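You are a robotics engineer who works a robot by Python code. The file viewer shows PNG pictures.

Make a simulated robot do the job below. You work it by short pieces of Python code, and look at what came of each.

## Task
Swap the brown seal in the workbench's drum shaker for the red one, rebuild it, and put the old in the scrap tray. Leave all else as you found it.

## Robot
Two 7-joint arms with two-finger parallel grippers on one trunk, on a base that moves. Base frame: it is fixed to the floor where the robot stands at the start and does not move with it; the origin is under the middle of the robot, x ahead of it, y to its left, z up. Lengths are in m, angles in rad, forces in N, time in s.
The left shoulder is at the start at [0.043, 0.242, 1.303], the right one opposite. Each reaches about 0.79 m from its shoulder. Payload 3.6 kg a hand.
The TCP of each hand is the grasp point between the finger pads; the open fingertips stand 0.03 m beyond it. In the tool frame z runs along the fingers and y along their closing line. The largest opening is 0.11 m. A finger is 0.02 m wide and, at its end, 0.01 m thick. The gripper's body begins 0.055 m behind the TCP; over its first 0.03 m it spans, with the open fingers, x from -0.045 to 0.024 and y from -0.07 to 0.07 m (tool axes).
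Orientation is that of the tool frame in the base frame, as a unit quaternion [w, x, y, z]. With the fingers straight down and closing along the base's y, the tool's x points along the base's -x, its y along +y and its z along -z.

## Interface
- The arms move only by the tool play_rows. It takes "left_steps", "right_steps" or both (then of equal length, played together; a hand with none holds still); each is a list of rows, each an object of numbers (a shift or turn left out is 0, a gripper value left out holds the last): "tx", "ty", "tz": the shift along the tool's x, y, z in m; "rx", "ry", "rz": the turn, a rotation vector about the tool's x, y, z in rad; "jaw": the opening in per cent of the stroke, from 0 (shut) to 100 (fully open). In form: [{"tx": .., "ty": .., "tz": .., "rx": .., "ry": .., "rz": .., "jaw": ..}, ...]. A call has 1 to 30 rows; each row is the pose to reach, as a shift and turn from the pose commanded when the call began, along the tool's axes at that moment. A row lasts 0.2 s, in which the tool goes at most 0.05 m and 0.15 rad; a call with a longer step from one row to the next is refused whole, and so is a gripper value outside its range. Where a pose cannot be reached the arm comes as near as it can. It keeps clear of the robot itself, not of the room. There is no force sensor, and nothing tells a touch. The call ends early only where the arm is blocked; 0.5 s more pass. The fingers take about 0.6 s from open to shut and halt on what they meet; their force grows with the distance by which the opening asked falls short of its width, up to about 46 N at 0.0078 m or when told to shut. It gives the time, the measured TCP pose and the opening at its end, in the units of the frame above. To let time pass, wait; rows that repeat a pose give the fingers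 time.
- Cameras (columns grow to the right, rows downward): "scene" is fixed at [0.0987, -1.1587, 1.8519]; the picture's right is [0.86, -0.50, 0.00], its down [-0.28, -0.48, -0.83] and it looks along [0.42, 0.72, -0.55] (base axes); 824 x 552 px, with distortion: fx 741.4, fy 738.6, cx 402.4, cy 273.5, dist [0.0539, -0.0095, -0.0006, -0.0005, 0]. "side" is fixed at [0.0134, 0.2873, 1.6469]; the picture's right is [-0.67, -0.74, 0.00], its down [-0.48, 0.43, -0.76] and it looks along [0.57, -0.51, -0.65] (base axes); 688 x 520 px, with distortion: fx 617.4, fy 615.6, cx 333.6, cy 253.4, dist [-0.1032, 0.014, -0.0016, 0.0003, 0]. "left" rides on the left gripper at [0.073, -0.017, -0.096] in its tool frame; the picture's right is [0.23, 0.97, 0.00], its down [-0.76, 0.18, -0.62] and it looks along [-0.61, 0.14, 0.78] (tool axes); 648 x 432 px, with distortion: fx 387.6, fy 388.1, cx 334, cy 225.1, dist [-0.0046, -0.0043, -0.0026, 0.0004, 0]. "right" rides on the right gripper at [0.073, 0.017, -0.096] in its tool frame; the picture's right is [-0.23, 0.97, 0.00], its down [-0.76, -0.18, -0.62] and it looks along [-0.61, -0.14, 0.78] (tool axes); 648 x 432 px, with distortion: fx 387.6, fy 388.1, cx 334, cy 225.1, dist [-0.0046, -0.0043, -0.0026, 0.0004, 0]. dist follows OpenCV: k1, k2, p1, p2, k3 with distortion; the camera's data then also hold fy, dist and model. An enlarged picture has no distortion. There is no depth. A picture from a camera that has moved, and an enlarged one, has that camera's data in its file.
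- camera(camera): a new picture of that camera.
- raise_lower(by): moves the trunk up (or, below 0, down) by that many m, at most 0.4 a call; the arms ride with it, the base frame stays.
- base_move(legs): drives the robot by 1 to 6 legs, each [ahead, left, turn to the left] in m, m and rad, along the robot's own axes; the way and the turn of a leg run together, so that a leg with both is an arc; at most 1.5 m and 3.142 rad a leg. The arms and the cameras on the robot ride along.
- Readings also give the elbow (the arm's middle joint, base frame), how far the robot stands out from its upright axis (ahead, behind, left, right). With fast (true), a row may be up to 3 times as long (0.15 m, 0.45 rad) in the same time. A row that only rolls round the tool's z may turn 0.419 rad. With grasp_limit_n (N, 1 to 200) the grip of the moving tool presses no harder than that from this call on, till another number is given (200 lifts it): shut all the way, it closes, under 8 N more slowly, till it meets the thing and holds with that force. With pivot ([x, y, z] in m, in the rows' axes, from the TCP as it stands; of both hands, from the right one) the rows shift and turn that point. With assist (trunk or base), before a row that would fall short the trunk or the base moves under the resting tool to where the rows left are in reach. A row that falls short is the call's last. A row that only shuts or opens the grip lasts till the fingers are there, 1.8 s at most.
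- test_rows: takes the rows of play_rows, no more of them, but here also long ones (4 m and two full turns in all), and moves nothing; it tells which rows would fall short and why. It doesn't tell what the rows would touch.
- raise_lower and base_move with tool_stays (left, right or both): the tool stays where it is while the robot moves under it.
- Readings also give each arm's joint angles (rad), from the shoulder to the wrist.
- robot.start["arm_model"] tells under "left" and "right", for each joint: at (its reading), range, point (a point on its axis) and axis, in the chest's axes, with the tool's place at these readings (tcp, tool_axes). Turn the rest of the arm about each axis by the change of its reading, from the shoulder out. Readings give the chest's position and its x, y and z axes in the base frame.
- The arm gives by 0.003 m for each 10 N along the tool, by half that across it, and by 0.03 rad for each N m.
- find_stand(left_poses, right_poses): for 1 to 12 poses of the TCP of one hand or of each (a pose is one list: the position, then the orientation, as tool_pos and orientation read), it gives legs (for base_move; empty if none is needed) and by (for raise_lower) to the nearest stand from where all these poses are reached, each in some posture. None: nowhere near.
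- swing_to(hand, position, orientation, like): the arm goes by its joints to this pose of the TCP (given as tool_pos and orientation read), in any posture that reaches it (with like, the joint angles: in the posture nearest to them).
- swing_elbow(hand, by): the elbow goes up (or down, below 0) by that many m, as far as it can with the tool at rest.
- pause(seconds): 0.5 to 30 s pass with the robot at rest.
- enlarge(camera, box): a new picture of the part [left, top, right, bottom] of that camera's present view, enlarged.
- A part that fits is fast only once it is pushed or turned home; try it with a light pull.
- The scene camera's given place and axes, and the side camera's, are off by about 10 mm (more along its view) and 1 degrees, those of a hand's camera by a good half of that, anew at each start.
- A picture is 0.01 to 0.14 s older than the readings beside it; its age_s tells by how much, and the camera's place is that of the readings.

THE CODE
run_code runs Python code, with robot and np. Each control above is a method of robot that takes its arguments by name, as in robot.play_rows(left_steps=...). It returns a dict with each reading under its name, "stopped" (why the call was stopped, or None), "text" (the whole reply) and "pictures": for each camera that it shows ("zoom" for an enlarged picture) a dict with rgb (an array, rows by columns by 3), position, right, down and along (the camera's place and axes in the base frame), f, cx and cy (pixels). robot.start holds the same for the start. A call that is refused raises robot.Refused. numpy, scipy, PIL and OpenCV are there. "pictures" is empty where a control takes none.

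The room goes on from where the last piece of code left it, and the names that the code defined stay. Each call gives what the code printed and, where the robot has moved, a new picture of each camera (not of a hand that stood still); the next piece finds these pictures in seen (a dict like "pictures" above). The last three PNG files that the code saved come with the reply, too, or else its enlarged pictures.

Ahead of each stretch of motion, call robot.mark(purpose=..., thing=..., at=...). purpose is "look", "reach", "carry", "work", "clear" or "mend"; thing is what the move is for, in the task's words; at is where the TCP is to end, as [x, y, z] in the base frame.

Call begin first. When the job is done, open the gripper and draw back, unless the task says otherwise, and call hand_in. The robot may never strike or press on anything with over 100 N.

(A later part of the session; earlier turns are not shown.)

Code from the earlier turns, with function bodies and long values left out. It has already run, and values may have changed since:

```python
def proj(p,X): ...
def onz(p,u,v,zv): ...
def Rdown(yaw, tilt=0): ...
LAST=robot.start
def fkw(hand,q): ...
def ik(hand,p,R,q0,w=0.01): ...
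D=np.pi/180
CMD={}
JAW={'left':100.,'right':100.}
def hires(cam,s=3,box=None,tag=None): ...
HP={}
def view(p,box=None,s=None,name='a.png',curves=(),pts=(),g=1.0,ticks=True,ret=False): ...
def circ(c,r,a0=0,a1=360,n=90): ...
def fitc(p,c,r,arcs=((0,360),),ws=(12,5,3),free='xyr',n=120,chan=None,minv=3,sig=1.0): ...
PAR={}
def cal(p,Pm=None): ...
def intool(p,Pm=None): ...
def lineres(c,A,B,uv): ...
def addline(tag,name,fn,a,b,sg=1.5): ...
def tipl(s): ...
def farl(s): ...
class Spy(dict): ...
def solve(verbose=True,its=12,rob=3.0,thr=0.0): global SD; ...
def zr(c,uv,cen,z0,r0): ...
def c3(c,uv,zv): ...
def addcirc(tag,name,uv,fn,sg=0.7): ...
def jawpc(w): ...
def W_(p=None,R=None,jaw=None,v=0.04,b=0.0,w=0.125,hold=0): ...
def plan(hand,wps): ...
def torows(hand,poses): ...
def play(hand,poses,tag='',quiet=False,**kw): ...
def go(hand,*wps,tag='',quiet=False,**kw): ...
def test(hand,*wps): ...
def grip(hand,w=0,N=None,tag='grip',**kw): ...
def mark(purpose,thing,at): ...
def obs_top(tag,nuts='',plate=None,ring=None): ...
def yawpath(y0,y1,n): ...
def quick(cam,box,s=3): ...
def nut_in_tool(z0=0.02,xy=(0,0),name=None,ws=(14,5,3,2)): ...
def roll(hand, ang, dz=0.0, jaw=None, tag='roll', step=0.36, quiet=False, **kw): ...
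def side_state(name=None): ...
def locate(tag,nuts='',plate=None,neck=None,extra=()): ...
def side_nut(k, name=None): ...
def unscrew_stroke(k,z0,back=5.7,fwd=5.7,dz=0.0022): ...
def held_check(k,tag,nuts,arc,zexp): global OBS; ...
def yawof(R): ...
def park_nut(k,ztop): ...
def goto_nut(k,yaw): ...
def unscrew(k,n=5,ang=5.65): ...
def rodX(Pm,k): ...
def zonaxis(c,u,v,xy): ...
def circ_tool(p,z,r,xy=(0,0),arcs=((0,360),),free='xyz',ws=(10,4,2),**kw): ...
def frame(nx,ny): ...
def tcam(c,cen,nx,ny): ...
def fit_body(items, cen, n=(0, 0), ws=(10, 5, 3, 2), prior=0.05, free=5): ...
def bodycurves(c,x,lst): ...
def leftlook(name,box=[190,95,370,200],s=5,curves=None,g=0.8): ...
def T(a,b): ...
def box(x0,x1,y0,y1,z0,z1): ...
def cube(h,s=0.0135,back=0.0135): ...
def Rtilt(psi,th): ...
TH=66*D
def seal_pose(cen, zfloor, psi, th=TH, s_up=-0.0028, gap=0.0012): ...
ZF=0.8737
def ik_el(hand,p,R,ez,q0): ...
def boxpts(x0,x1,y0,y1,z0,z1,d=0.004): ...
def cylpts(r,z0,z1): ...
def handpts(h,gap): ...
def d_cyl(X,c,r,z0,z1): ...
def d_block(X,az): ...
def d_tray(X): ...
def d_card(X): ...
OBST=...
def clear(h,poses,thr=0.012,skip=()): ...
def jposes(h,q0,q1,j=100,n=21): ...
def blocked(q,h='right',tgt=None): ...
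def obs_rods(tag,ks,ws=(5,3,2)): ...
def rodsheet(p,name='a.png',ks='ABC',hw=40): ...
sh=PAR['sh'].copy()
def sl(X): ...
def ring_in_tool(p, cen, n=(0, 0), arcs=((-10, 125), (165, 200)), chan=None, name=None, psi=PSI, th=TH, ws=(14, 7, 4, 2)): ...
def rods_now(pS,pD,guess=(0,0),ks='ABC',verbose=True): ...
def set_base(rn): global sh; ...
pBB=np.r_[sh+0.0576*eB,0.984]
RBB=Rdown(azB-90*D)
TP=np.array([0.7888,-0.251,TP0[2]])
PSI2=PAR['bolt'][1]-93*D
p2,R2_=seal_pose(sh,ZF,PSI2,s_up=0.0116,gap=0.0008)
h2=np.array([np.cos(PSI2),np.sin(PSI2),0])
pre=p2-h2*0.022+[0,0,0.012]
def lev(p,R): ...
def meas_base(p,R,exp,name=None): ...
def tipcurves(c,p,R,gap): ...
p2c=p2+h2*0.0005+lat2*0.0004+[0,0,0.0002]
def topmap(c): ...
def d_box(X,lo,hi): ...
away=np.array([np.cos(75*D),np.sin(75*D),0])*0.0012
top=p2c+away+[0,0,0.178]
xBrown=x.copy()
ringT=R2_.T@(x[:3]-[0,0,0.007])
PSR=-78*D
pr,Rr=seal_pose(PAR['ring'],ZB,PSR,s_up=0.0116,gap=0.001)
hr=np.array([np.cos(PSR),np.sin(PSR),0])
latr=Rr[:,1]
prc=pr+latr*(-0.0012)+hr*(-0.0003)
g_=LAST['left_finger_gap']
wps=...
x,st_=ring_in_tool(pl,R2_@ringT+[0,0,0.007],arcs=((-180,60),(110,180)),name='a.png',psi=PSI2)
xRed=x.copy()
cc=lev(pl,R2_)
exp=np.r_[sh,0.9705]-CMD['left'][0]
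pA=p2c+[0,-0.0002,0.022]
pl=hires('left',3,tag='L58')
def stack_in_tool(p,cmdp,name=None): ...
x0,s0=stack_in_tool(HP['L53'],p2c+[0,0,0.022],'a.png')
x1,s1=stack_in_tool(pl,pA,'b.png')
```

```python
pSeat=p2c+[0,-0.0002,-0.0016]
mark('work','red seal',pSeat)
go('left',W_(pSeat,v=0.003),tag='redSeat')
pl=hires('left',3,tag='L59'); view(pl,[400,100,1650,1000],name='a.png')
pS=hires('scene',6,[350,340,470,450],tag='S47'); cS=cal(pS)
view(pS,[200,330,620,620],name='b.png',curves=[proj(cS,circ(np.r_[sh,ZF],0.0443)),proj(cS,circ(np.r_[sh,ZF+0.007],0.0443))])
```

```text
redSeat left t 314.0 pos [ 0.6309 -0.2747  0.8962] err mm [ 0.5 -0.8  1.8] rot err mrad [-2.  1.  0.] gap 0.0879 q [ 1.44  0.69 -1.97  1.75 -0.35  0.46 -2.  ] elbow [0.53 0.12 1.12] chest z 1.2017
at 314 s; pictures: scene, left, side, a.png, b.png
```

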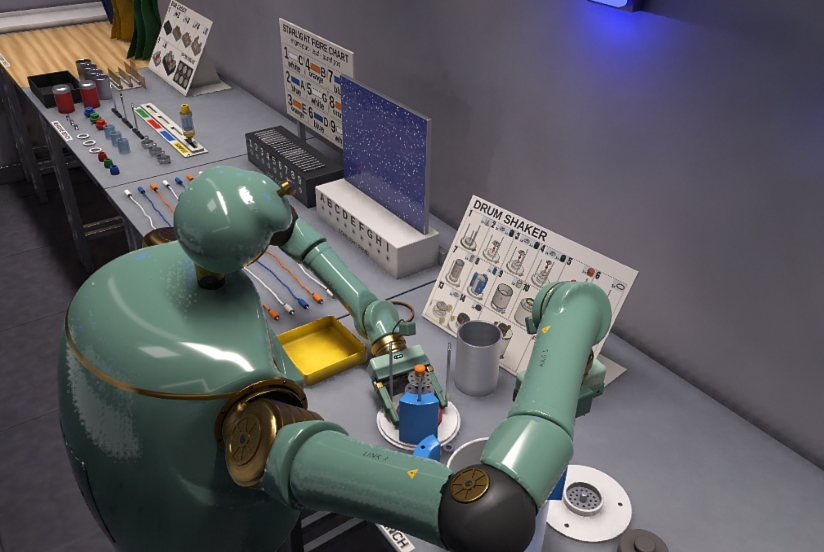

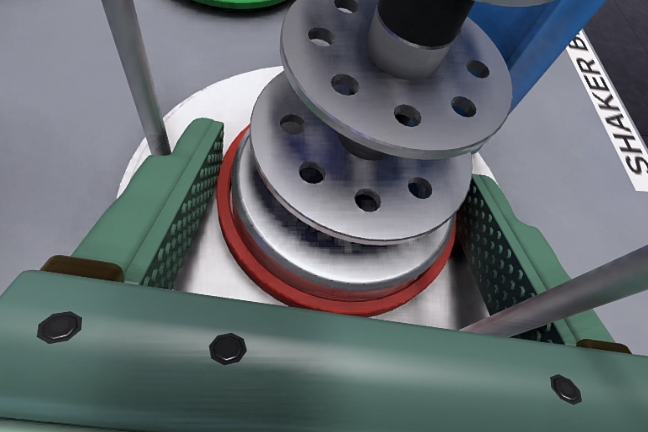

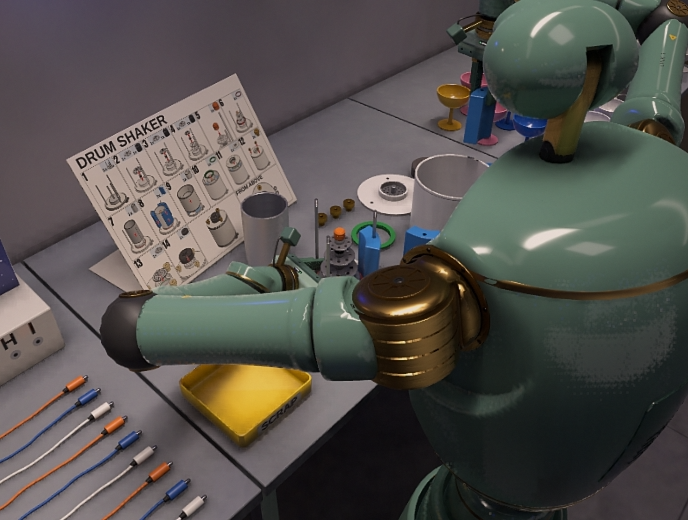

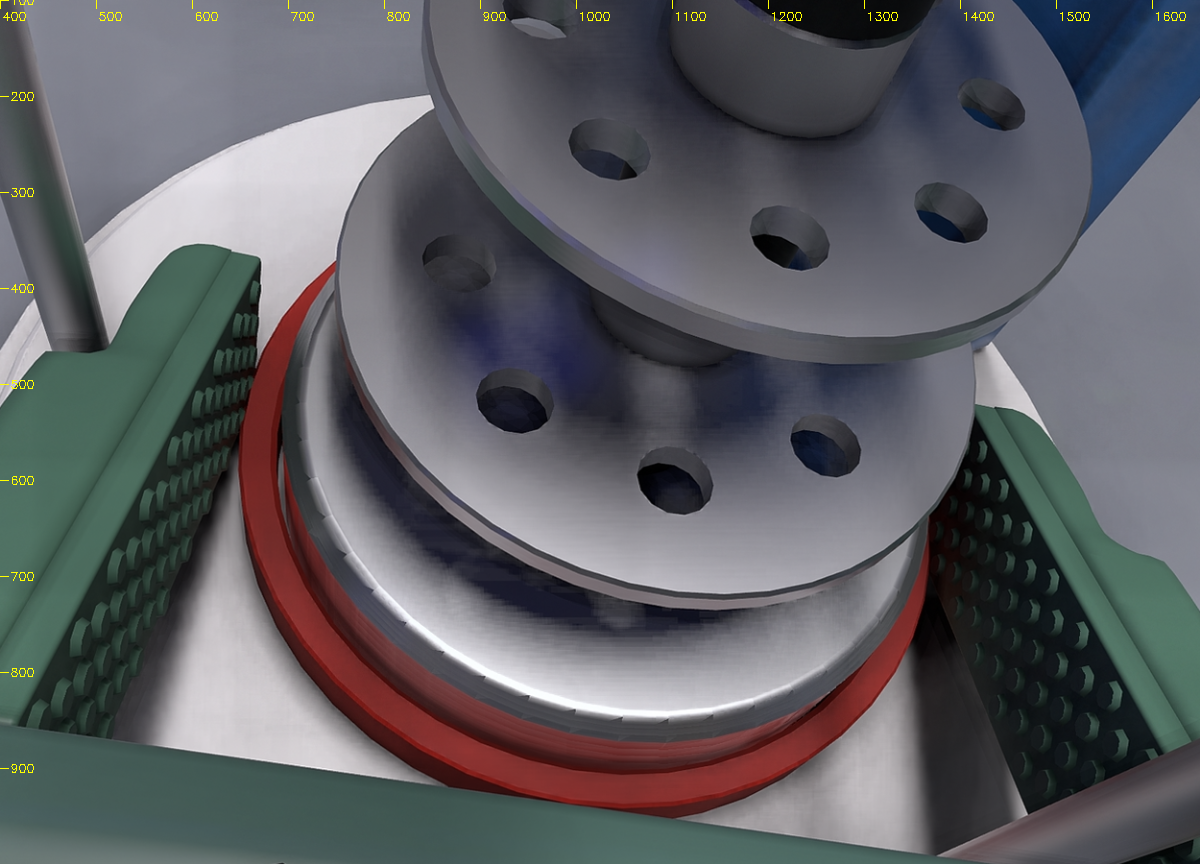

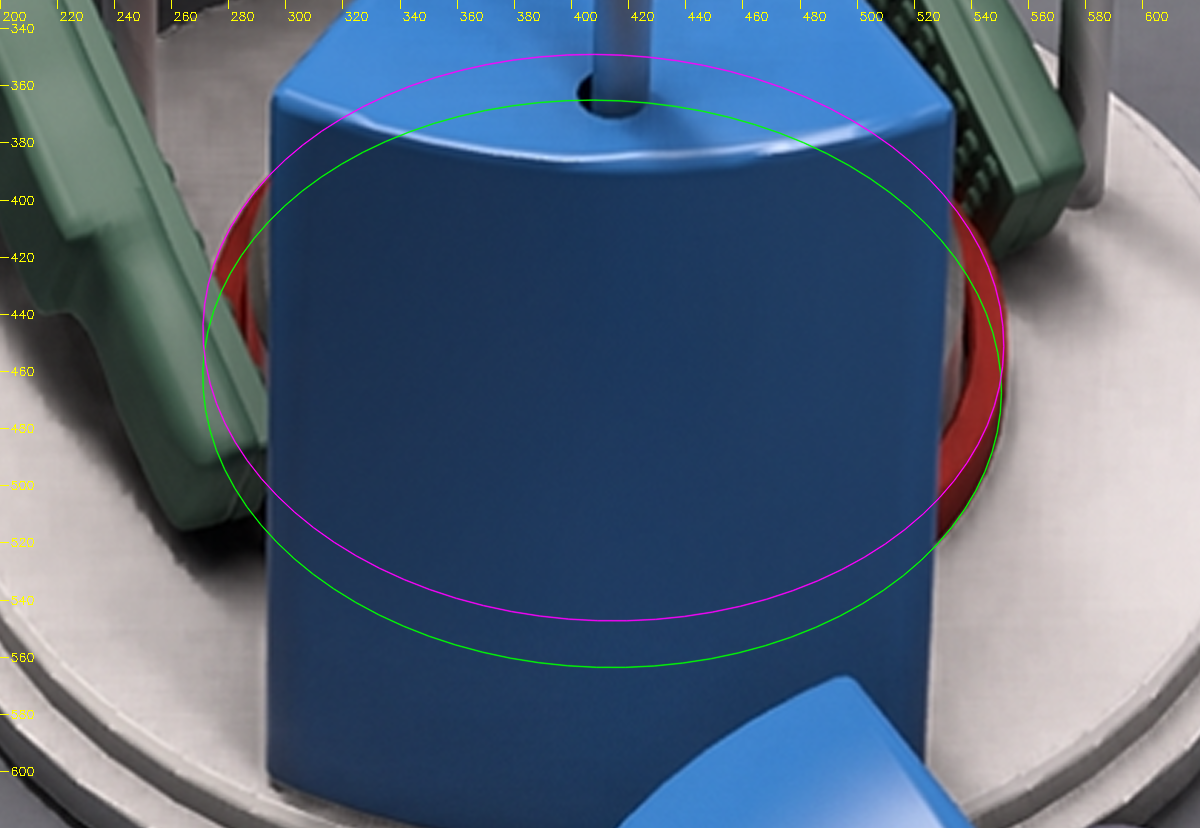

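```python
OBST.pop('red',None)
YT=PAR['bolt'][1]+60*D; RT=Rdown(YT)
pLW2=np.array([0.69,-0.03,1.05])
JAW_keep=JAW['left']; JAW['left']=jawpc(0.093)
wps=[W_(pSeat+[0,0,0.006]-h2*0.002,v=0.006,b=0.004),W_(pre,v=0.012,b=0.01),W_(pre-h2*0.06+[0,0,0.05],v=0.035,b=0.03),W_(pLW2,RT,jawpc(0.102),v=0.04)]
ps=plan('left',wps); clear('left',ps,0.012); test('left',*wps)
q=np.array(LAST['left_joint angles'])
for p,R,j in ps[::2]+ps[-1:]:
    q,e,m=ik('left',p,R,q); print(np.round(q,2),round(e,4),round(m,2),np.round(fkw('left',q)[2][3],2))
print('tube')
for p in [np.r_[TP[:2],1.04],np.r_[TP[:2],0.9895],np.r_[TP[:2],1.05],np.array([0.76,-0.235,1.188]),np.r_[sh,1.188],np.r_[sh,1.01]]:
    q,e,m=ik('left',p,RT,q); print(p,np.round(q,2),round(e,4),round(m,2),np.round(fkw('left',q)[2][3],2))
JAW['left']=JAW_keep
```

```text
{('tip', 'base'): (np.float64(2.2), 0), ('tip', 'stack'): (np.float64(6.1), 0), ('tip', 'rodB'): (np.float64(2.5), 1), ('finger', 'base'): (np.float64(10.2), 0), ('finger', 'stack'): (np.float64(8.9), 0), ('finger', 'rodA'): (np.float64(9.8), 3), ('finger', 'rodB'): (np.float64(3.6), 0), ('body', 'rodA'): (np.float64(5.8), 0), ('tip', 'rodA'): (np.float64(9.8), 3)}
every row is in reach
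[ 1.44  0.69 -1.97  1.76 -0.35  0.46 -2.  ] 0.0 0.6 [0.53 0.12 1.12]
[ 1.47  0.75 -1.98  1.78 -0.36  0.5  -2.  ] 0.0 0.59 [0.52 0.13 1.13]
[ 1.6   0.89 -2.02  1.85 -0.41  0.63 -1.99] 0.0 0.55 [0.49 0.17 1.16]
[ 1.85  0.93 -2.18  1.87 -0.58  0.74 -1.86] 0.0 0.39 [0.49 0.18 1.21]
[ 2.1   0.88 -2.33  1.86 -0.78  0.86 -1.76] 0.0 0.23 [0.49 0.17 1.26]
[ 2.28  0.8  -2.45  1.85 -0.94  0.98 -1.73] 0.0 0.11 [0.49 0.15 1.31]
[ 2.42  0.71 -2.56  1.83 -1.08  1.09 -1.74] 0.0 0.01 [0.48 0.13 1.34]
[ 2.48  0.67 -2.56  1.82 -1.32  1.23 -1.74] 0.0 0.01 [0.48 0.12 1.36]
[ 2.5   0.67 -2.56  1.82 -1.38  1.27 -1.74] 0.0 0.01 [0.48 0.12 1.36]
tube
[ 0.7888 -0.251   1.04  ] [ 2.13  0.01 -2.32  1.07 -1.21  1.44 -1.77] 0.0 0.24 [ 0.57 -0.08  1.31]
[ 0.7888 -0.251   0.9895] [ 2.04  0.   -2.34  1.07 -1.23  1.34 -1.71] 0.0 0.23 [ 0.58 -0.08  1.28]
[ 0.7888 -0.251   1.05  ] [ 2.15  0.01 -2.32  1.07 -1.21  1.47 -1.78] 0.0 0.25 [ 0.57 -0.08  1.31]
[ 0.76  -0.235  1.188] [ 2.37  0.1  -2.19  1.09 -1.3   1.8  -1.92] 0.0 0.38 [ 0.54 -0.05  1.38]
[ 0.6296 -0.2931  1.188 ] [ 2.53  0.15 -2.01  1.61 -1.23  1.61 -1.41] 0.0 0.44 [ 0.5  -0.04  1.42]
[ 0.6296 -0.2931  1.01  ] [ 2.22  0.11 -2.15  1.79 -1.43  1.2  -1.04] 0.0 0.42 [ 0.56 -0.05  1.34]
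at 314 s; pictures: scene, side
```

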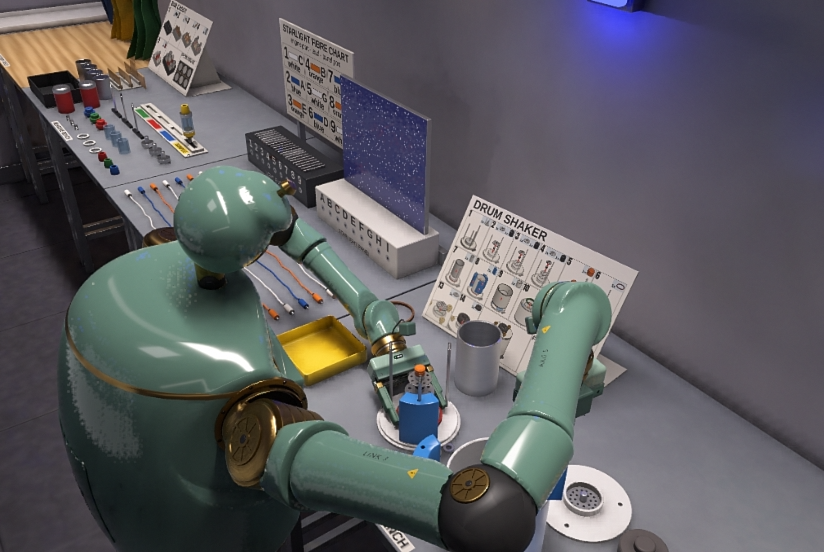

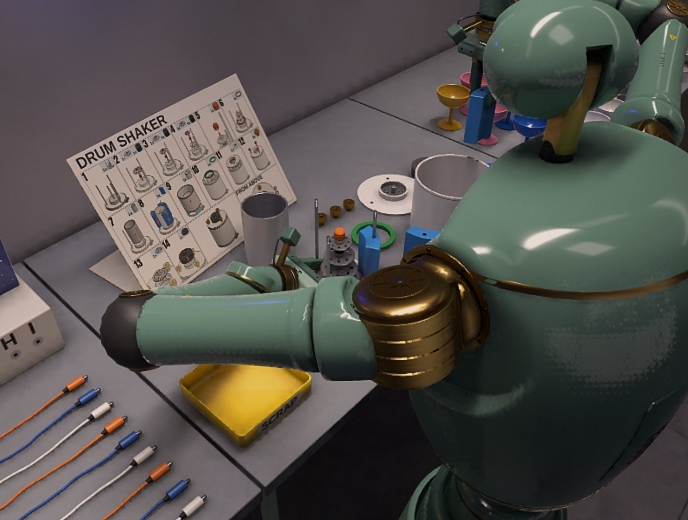

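```python
pLW2=np.array([0.70,-0.07,0.955]); RLW2=Rtilt(-100*D,52*D)
mark('clear','red seal',pLW2)
grip('left',0.093)
wps=[W_(pSeat+[0,0,0.007]-h2*0.002,v=0.005,b=0.004),W_(pre,v=0.010,b=0.01),W_(pre-h2*0.07+[0,0,0.03],v=0.03,b=0.03),W_(pLW2,RLW2,jawpc(0.102),v=0.04)]
ps=plan('left',wps); clear('left',ps,0.012)
go('left',*wps,tag='leftOut')
pS=hires('scene',6,[340,330,477,465],tag='S48'); pD=hires('side',6,[275,140,389,325],tag='D48'); rn=rods_now(pS,pD); set_base(rn)
cD=cal(pD); view(pD,name='a.png',curves=[proj(cD,circ(np.r_[sh,ZF],0.0443)),proj(cD,circ(np.r_[sh,ZF+0.007],0.0443))])
pl=hires('left',3,tag='L60'); view(pl,name='b.png')
```

```text
grip left t 314.6 pos [ 0.6307 -0.2747  0.8961] err mm [ 0.3 -0.8  1.7] rot err mrad [-5.  1. -1.] gap 0.0929 q [ 1.43  0.69 -1.96  1.75 -0.35  0.47 -2.  ] elbow [0.52 0.12 1.12] chest z 1.2016
{('tip', 'base'): (np.float64(1.6), 0), ('tip', 'stack'): (np.float64(6.1), 0), ('tip', 'rodB'): (np.float64(2.5), 2), ('finger', 'base'): (np.float64(9.6), 0), ('finger', 'stack'): (np.float64(8.8), 0), ('finger', 'rodA'): (np.float64(9.8), 4), ('finger', 'rodB'): (np.float64(3.2), 0), ('body', 'rodA'): (np.float64(5.5), 0), ('tip', 'rodA'): (np.float64(9.8), 4)}
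leftOut left t 317.4 pos [ 0.7018 -0.0698  0.9557] err mm [1.8 0.2 0.7] rot err mrad [-2.  3.  3.] gap 0.1018 q [ 1.81  0.91 -2.17  1.46 -0.71  1.21 -2.14] elbow [0.49 0.17 1.21] chest z 1.2045
A [array([ 0.1, -0. ]), array([-0. , -0.1])]
B [array([ 0. , -0.1]), array([-0.3,  0.1])]
C [array([0.1, 0.1]), array([-0. , -0.1])]
base [ 0.6296 -0.2931] angle -0.62
at 317 s; pictures: scene, left, side, a.png, b.png
```

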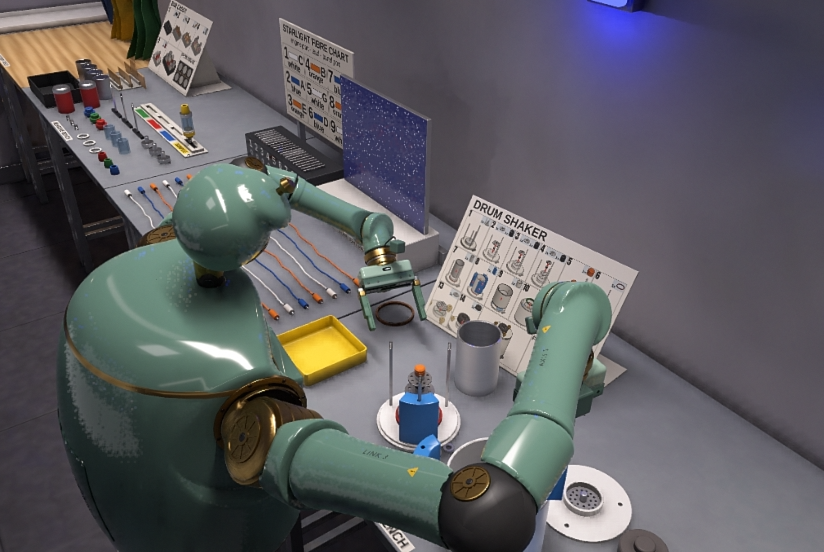

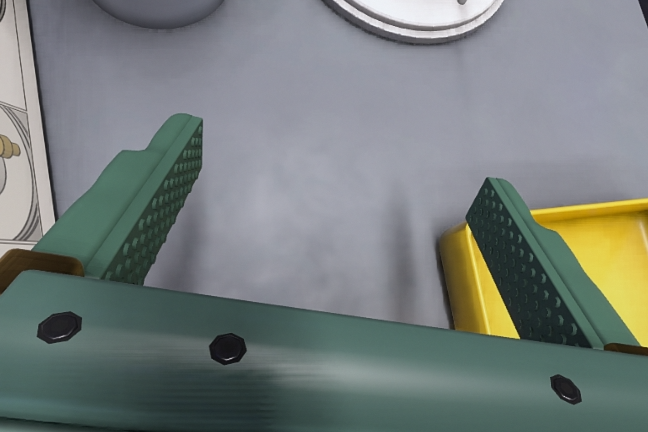

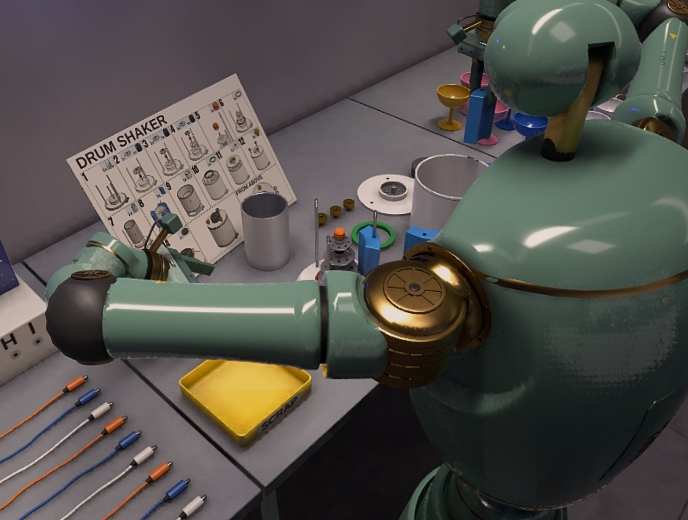

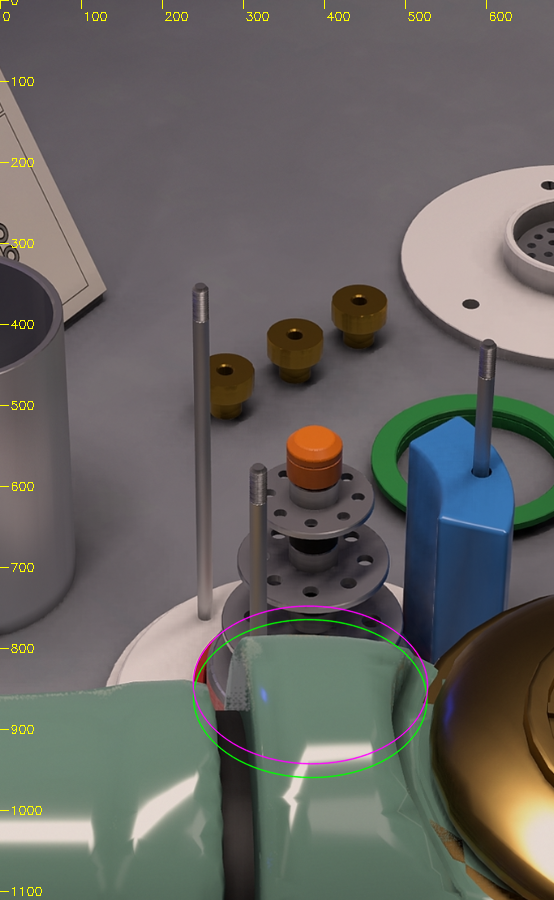

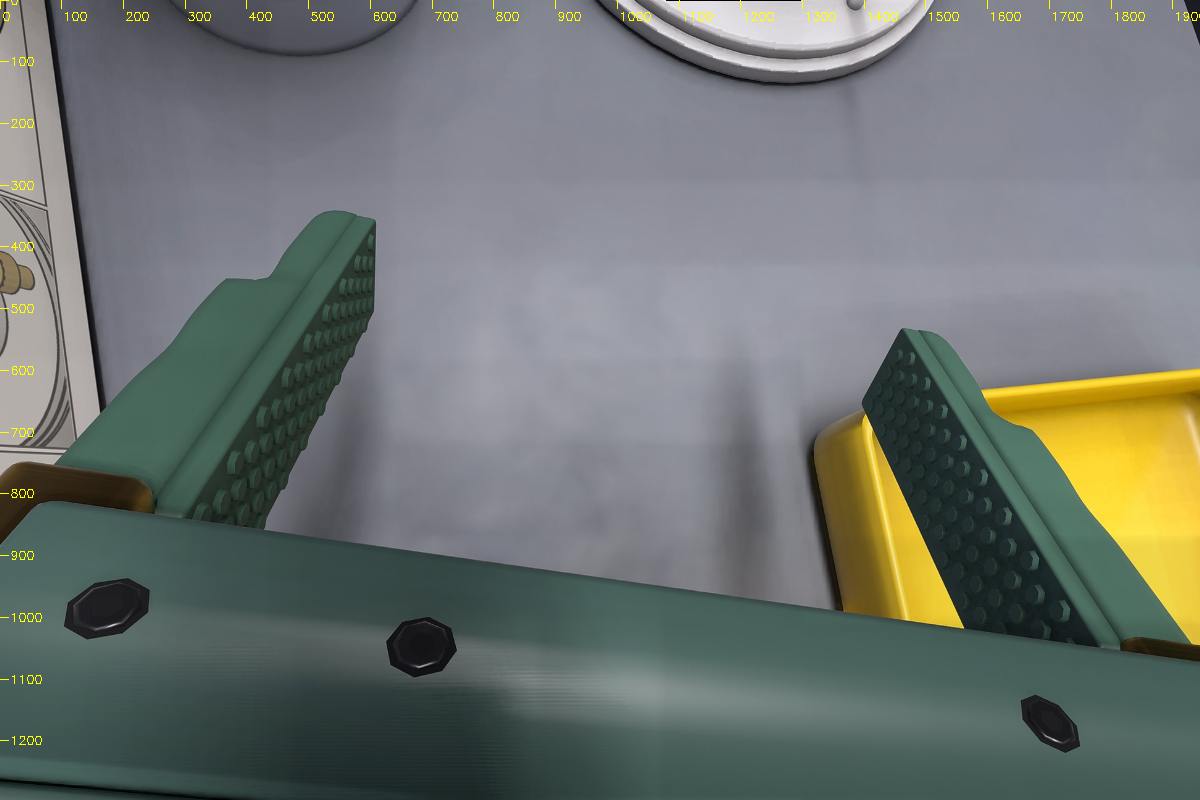

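```python
mark('carry','blue block',pBB)
go('right',W_(np.r_[pBB[:2]+[0,-0.02],1.162],v=0.04,b=0.015),W_(np.r_[pBB[:2],1.150],v=0.012),tag='Bover')
p=hires('right',3,tag='RB2'); pD=hires('side',6,[275,110,389,250],tag='D49'); pS=hires('scene',6,[390,280,510,400],tag='S49')
for t in('RB1030','RB1158','RB2'):
    x,uv,st_=circ_tool(HP[t],0.0116,0.00375,xy=(0,-0.004*np.sign(1)),free='xyz',ws=(14,8,4,2)) if t!='RB1030' else (None,None,None); print(t,x,st_)
view(p,[700,0,1300,900],name='a.png'); view(pD,name='b.png'); view(pS,name='c.png')
```

```text
Bover right t 320.1 pos [ 0.6878 -0.2948  1.1494] err mm [ 0.6 -0.7 -0.6] rot err mrad [1. 1. 1.] gap 0.0273 q [ 2.2   0.12 -1.8   1.39 -1.64  1.84 -0.95] elbow [ 0.56 -0.55  1.34] chest z 1.2015
RB1030 None None
RB1158 [ 0.1512  0.028  -0.2067  0.0037] (120, 120, 0.2)
RB2 [ 0.1513  0.028  -0.2067  0.0037] (120, 120, 0.2)
at 320 s; pictures: scene, right, side, a.png, b.png, c.png
```

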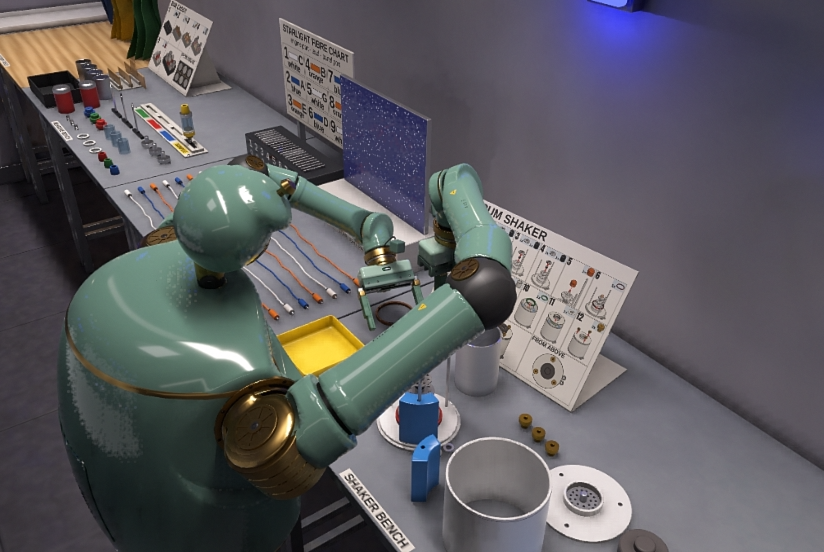

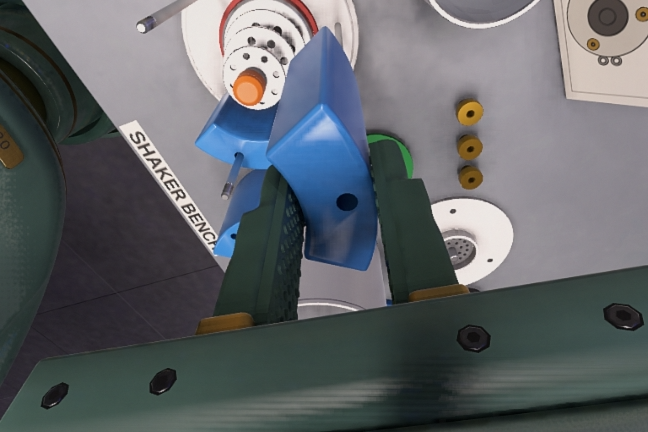

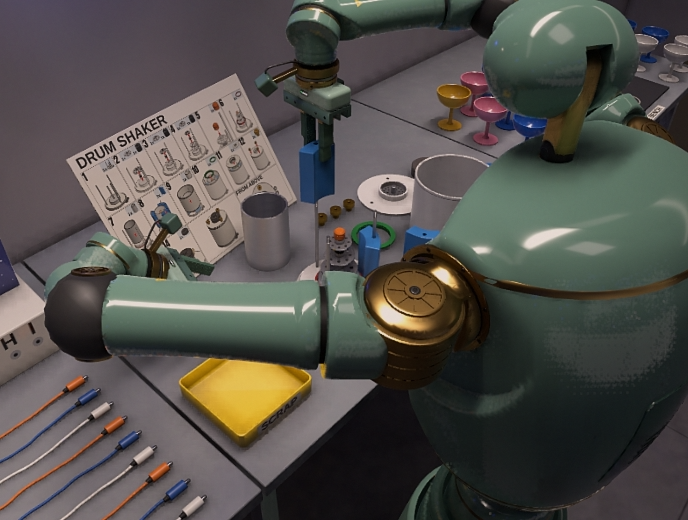

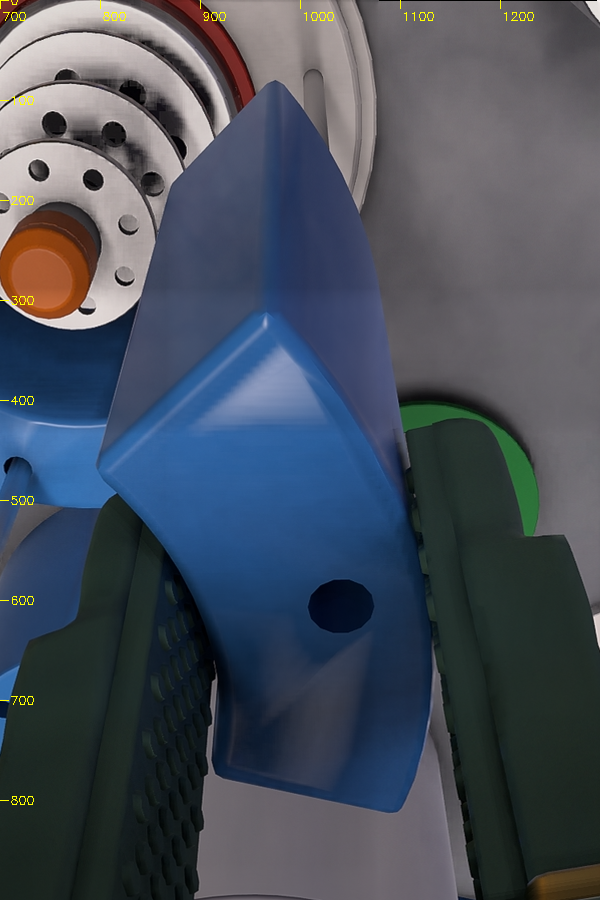

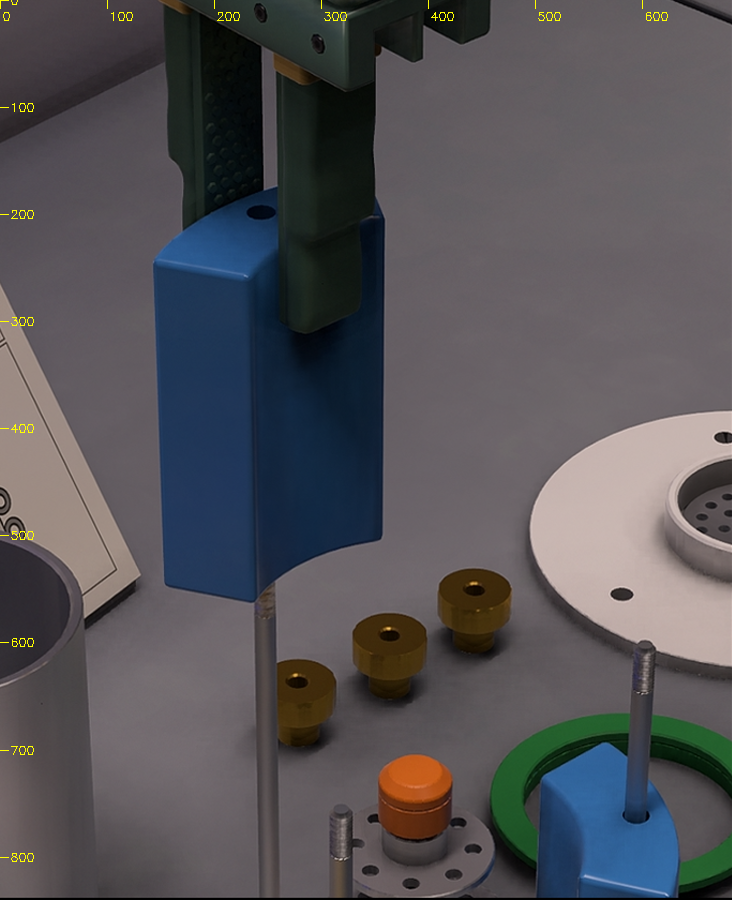

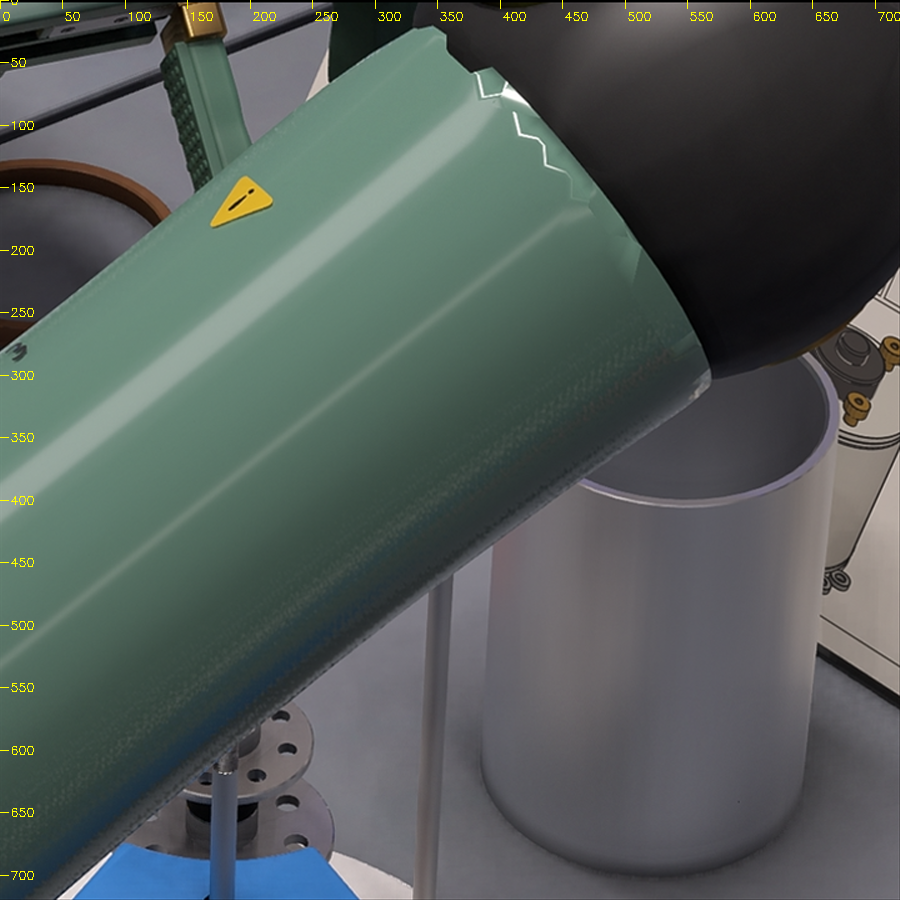

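```python
def tip_tool(p,k,cmdpose,r=0.002,ws=(8,5,3,2),uv0=None):
    ct=intool(p); P,R=cmdpose; X=R.T@(rodX(PAR,k)-P)
    if uv0 is not None: X=onz(ct,*uv0,X[2])
    x,uv,st_=fitc(ct,X,r,ws=ws,free='xy',n=40); return x[:3],st_,R.T@(rodX(PAR,k)-P)
for t,z in(('RB1158',1.158),('RB2',1.150)):
    p=HP[t]; ct=intool(p); h0=onz(ct,1041,605,0.0116); hx,uv,st_=fitc(ct,h0,0.00375,ws=(6,3,2),free='xy'); print(t,'hole',hx,st_)
    ds=[]
    for k in 'AC':
        x,st_,e=tip_tool(p,k,(np.r_[pBB[:2],z],RBB)); print(k,((x-e)*1e3).round(2),st_); ds.append(x-e)
    eB_=RBB.T@(rodX(PAR,'B')-np.r_[pBB[:2],z]); print('rod B tip in tool',((eB_+np.mean(ds,0))*1e3).round(2))
ct=intool(p)
view(p,[350,0,950,650],name='a.png',pts=[proj(ct,RBB.T@(rodX(PAR,k)-CMD['right'][0])) for k in 'AC'])
cD=cal(pD); X=rodX(PAR,'B'); view(pD,[100,150,450,700],name='b.png',curves=[proj(cD,circ(np.r_[X[:2],1.150-0.0116],0.00375)),proj(cD,np.array([X,X+[0,0,0.11]]))]+[proj(cD,np.vstack([circ(np.r_[sh,z],0.046,-30.6,29.4),circ(np.r_[sh,z],0.0705,29.4,-30.6),circ(np.r_[sh,z],0.046,-30.6,-30.6,2)])) for z in (1.1384,1.1384-0.0988)])
```

```text
RB1158 hole [-0.0011  0.0035  0.0116  0.0037] (120, 120, 0.21)
A [-0.72  0.27  0.  ] (40, 40, 0.09)
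C [-0.75 -0.17  0.  ] (40, 40, 0.17)
rod B tip in tool [ -0.31   4.32 127.6 ]
RB2 hole [-0.0012  0.0035  0.0116  0.0037] (120, 120, 0.2)
A [-0.32  0.52  0.  ] (40, 40, 0.09)
C [-0.    0.17  0.  ] (40, 40, 0.14)
rod B tip in tool [  0.26   4.61 119.6 ]
at 320 s; pictures: a.png, b.png
```

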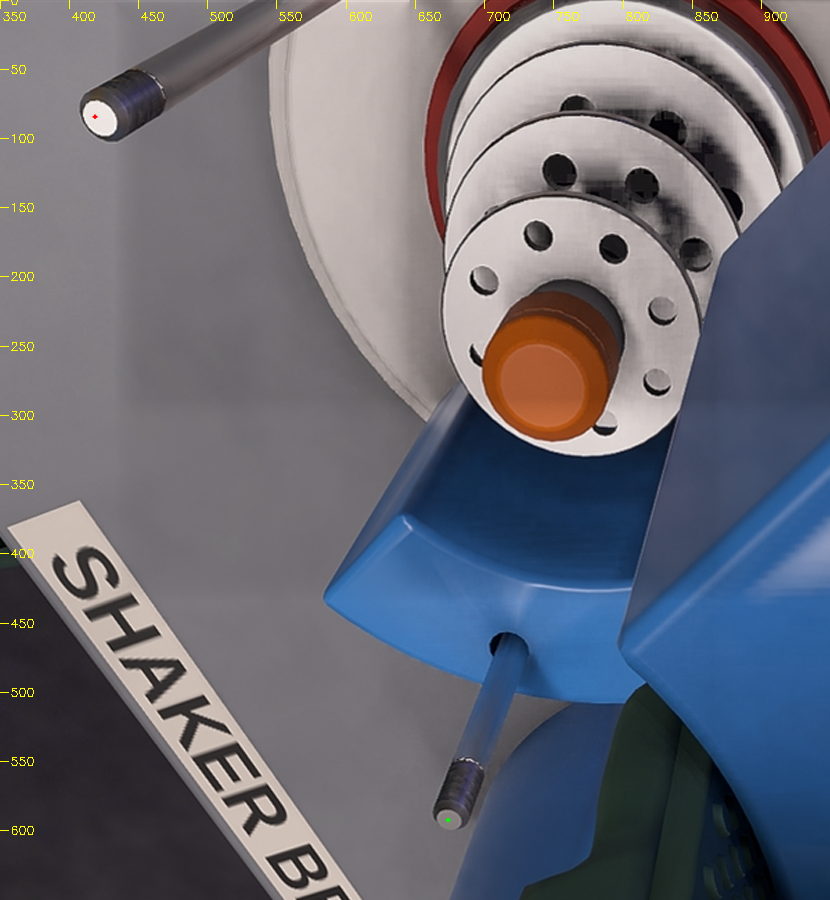

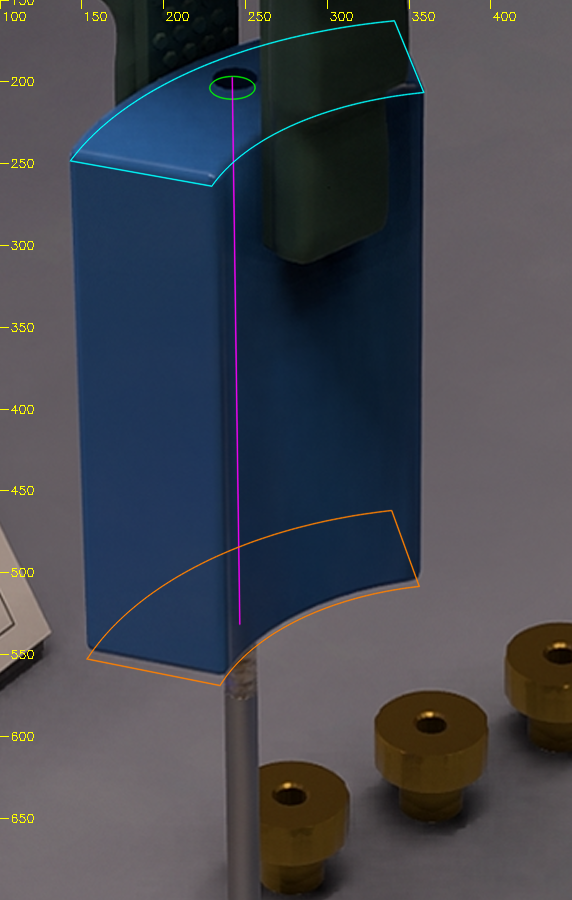

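```python
xyB=pBB[:2]+[0.0006,0.0008]
go('right',W_(np.r_[xyB,1.145],v=0.003,b=0.001),W_(np.r_[xyB,1.131],v=0.003),tag='Bon')
p=hires('right',3,tag='RB3'); ct=intool(p); hx,uv,st_=fitc(ct,onz(ct,1041,605,0.0116),0.00375,ws=(10,6,3,2),free='xy'); print('hole',hx,st_)
ds=[]
for k in 'AC':
    x,st_,e=tip_tool(p,k,CMD['right']); print(k,((x-e)*1e3).round(2),st_); ds.append(x-e)
print('rod B tip in tool',((RBB.T@(rodX(PAR,'B')-CMD['right'][0])+np.mean(ds,0))*1e3).round(2))
pD=hires('side',6,[275,110,389,250],tag='D50'); view(pD,name='b.png')
```

```text
Bon right t 322.3 pos [ 0.6884 -0.2929  1.1312] err mm [0.6 0.4 0.2] rot err mrad [1. 1. 1.] gap 0.0273 q [ 2.16  0.13 -1.8   1.41 -1.66  1.8  -0.91] elbow [ 0.56 -0.55  1.33] chest z 1.2015
hole [-0.0012  0.0035  0.0116  0.0037] (120, 120, 0.21)
A [-0.54 -0.29  0.  ] (40, 40, 0.08)
C [-0.38 -0.59  0.  ] (29, 29, 0.27)
rod B tip in tool [ -0.84   3.24 100.6 ]
at 322 s; pictures: scene, right, side, b.png
```

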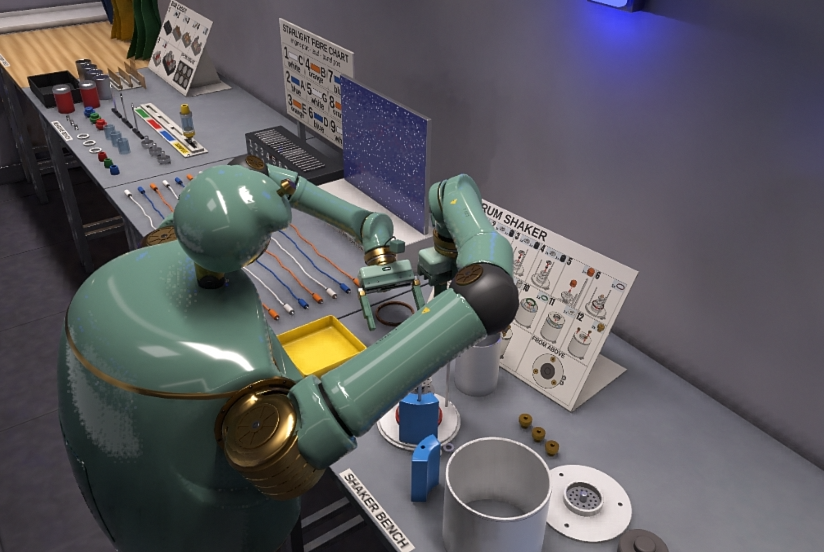

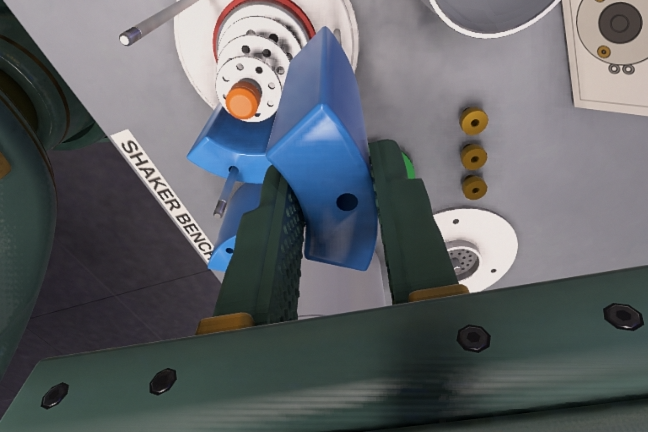

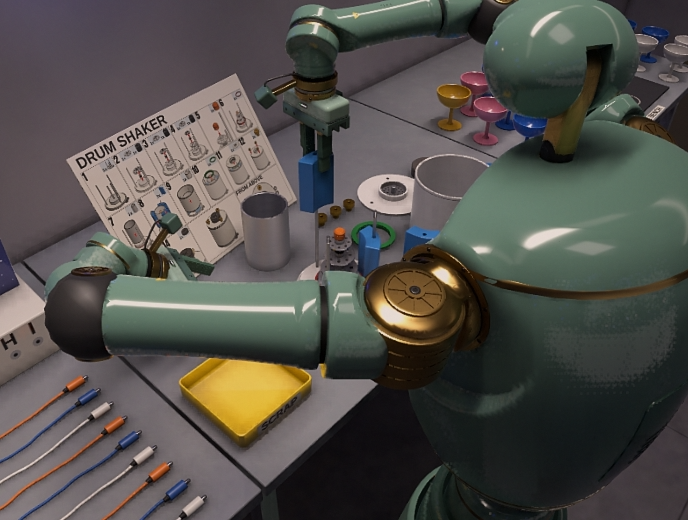

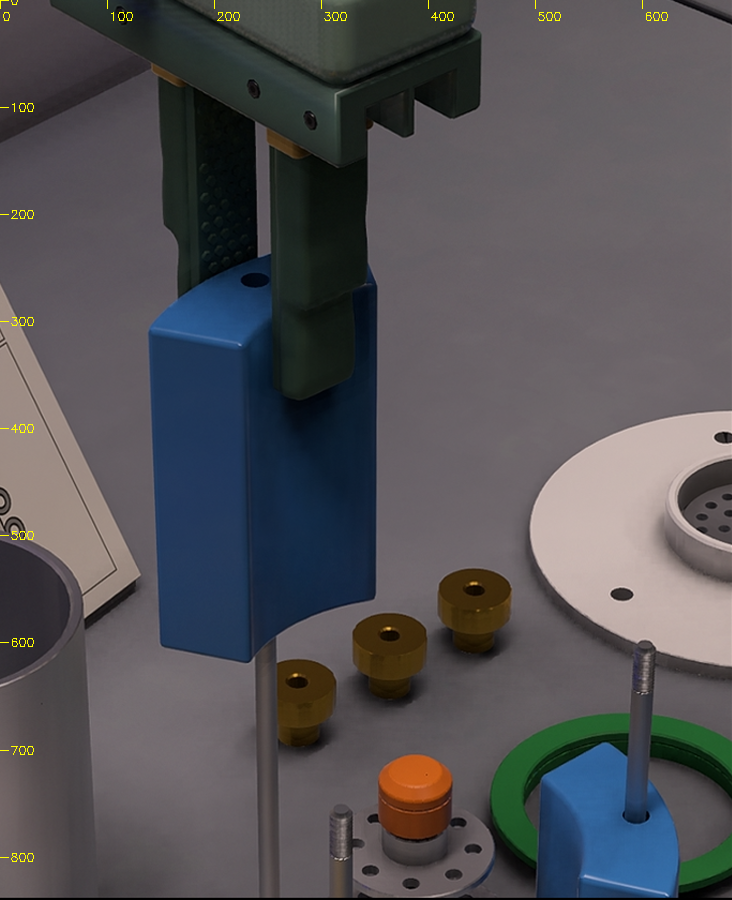

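```python
xyB2=pBB[:2]+[0.0005,0.0005]
go('right',W_(np.r_[xyB2,0.996],v=0.016,b=0.002),W_(np.r_[xyB2,0.9832],v=0.004),tag='Bdown')
p=hires('right',3,tag='RB4'); view(p,[400,0,1400,1000],name='a.png')
pS=hires('scene',6,[370,360,477,465],tag='S50'); view(pS,name='b.png')
```

```text
Bdown right t 325.2 pos [ 0.6894 -0.2934  0.9837] err mm [1.7 0.2 0.5] rot err mrad [1. 1. 1.] gap 0.0273 q [ 1.89  0.13 -1.9   1.5  -1.8   1.53 -0.71] elbow [ 0.58 -0.55  1.25] chest z 1.2016
at 325 s; pictures: scene, right, side, a.png, b.png
```

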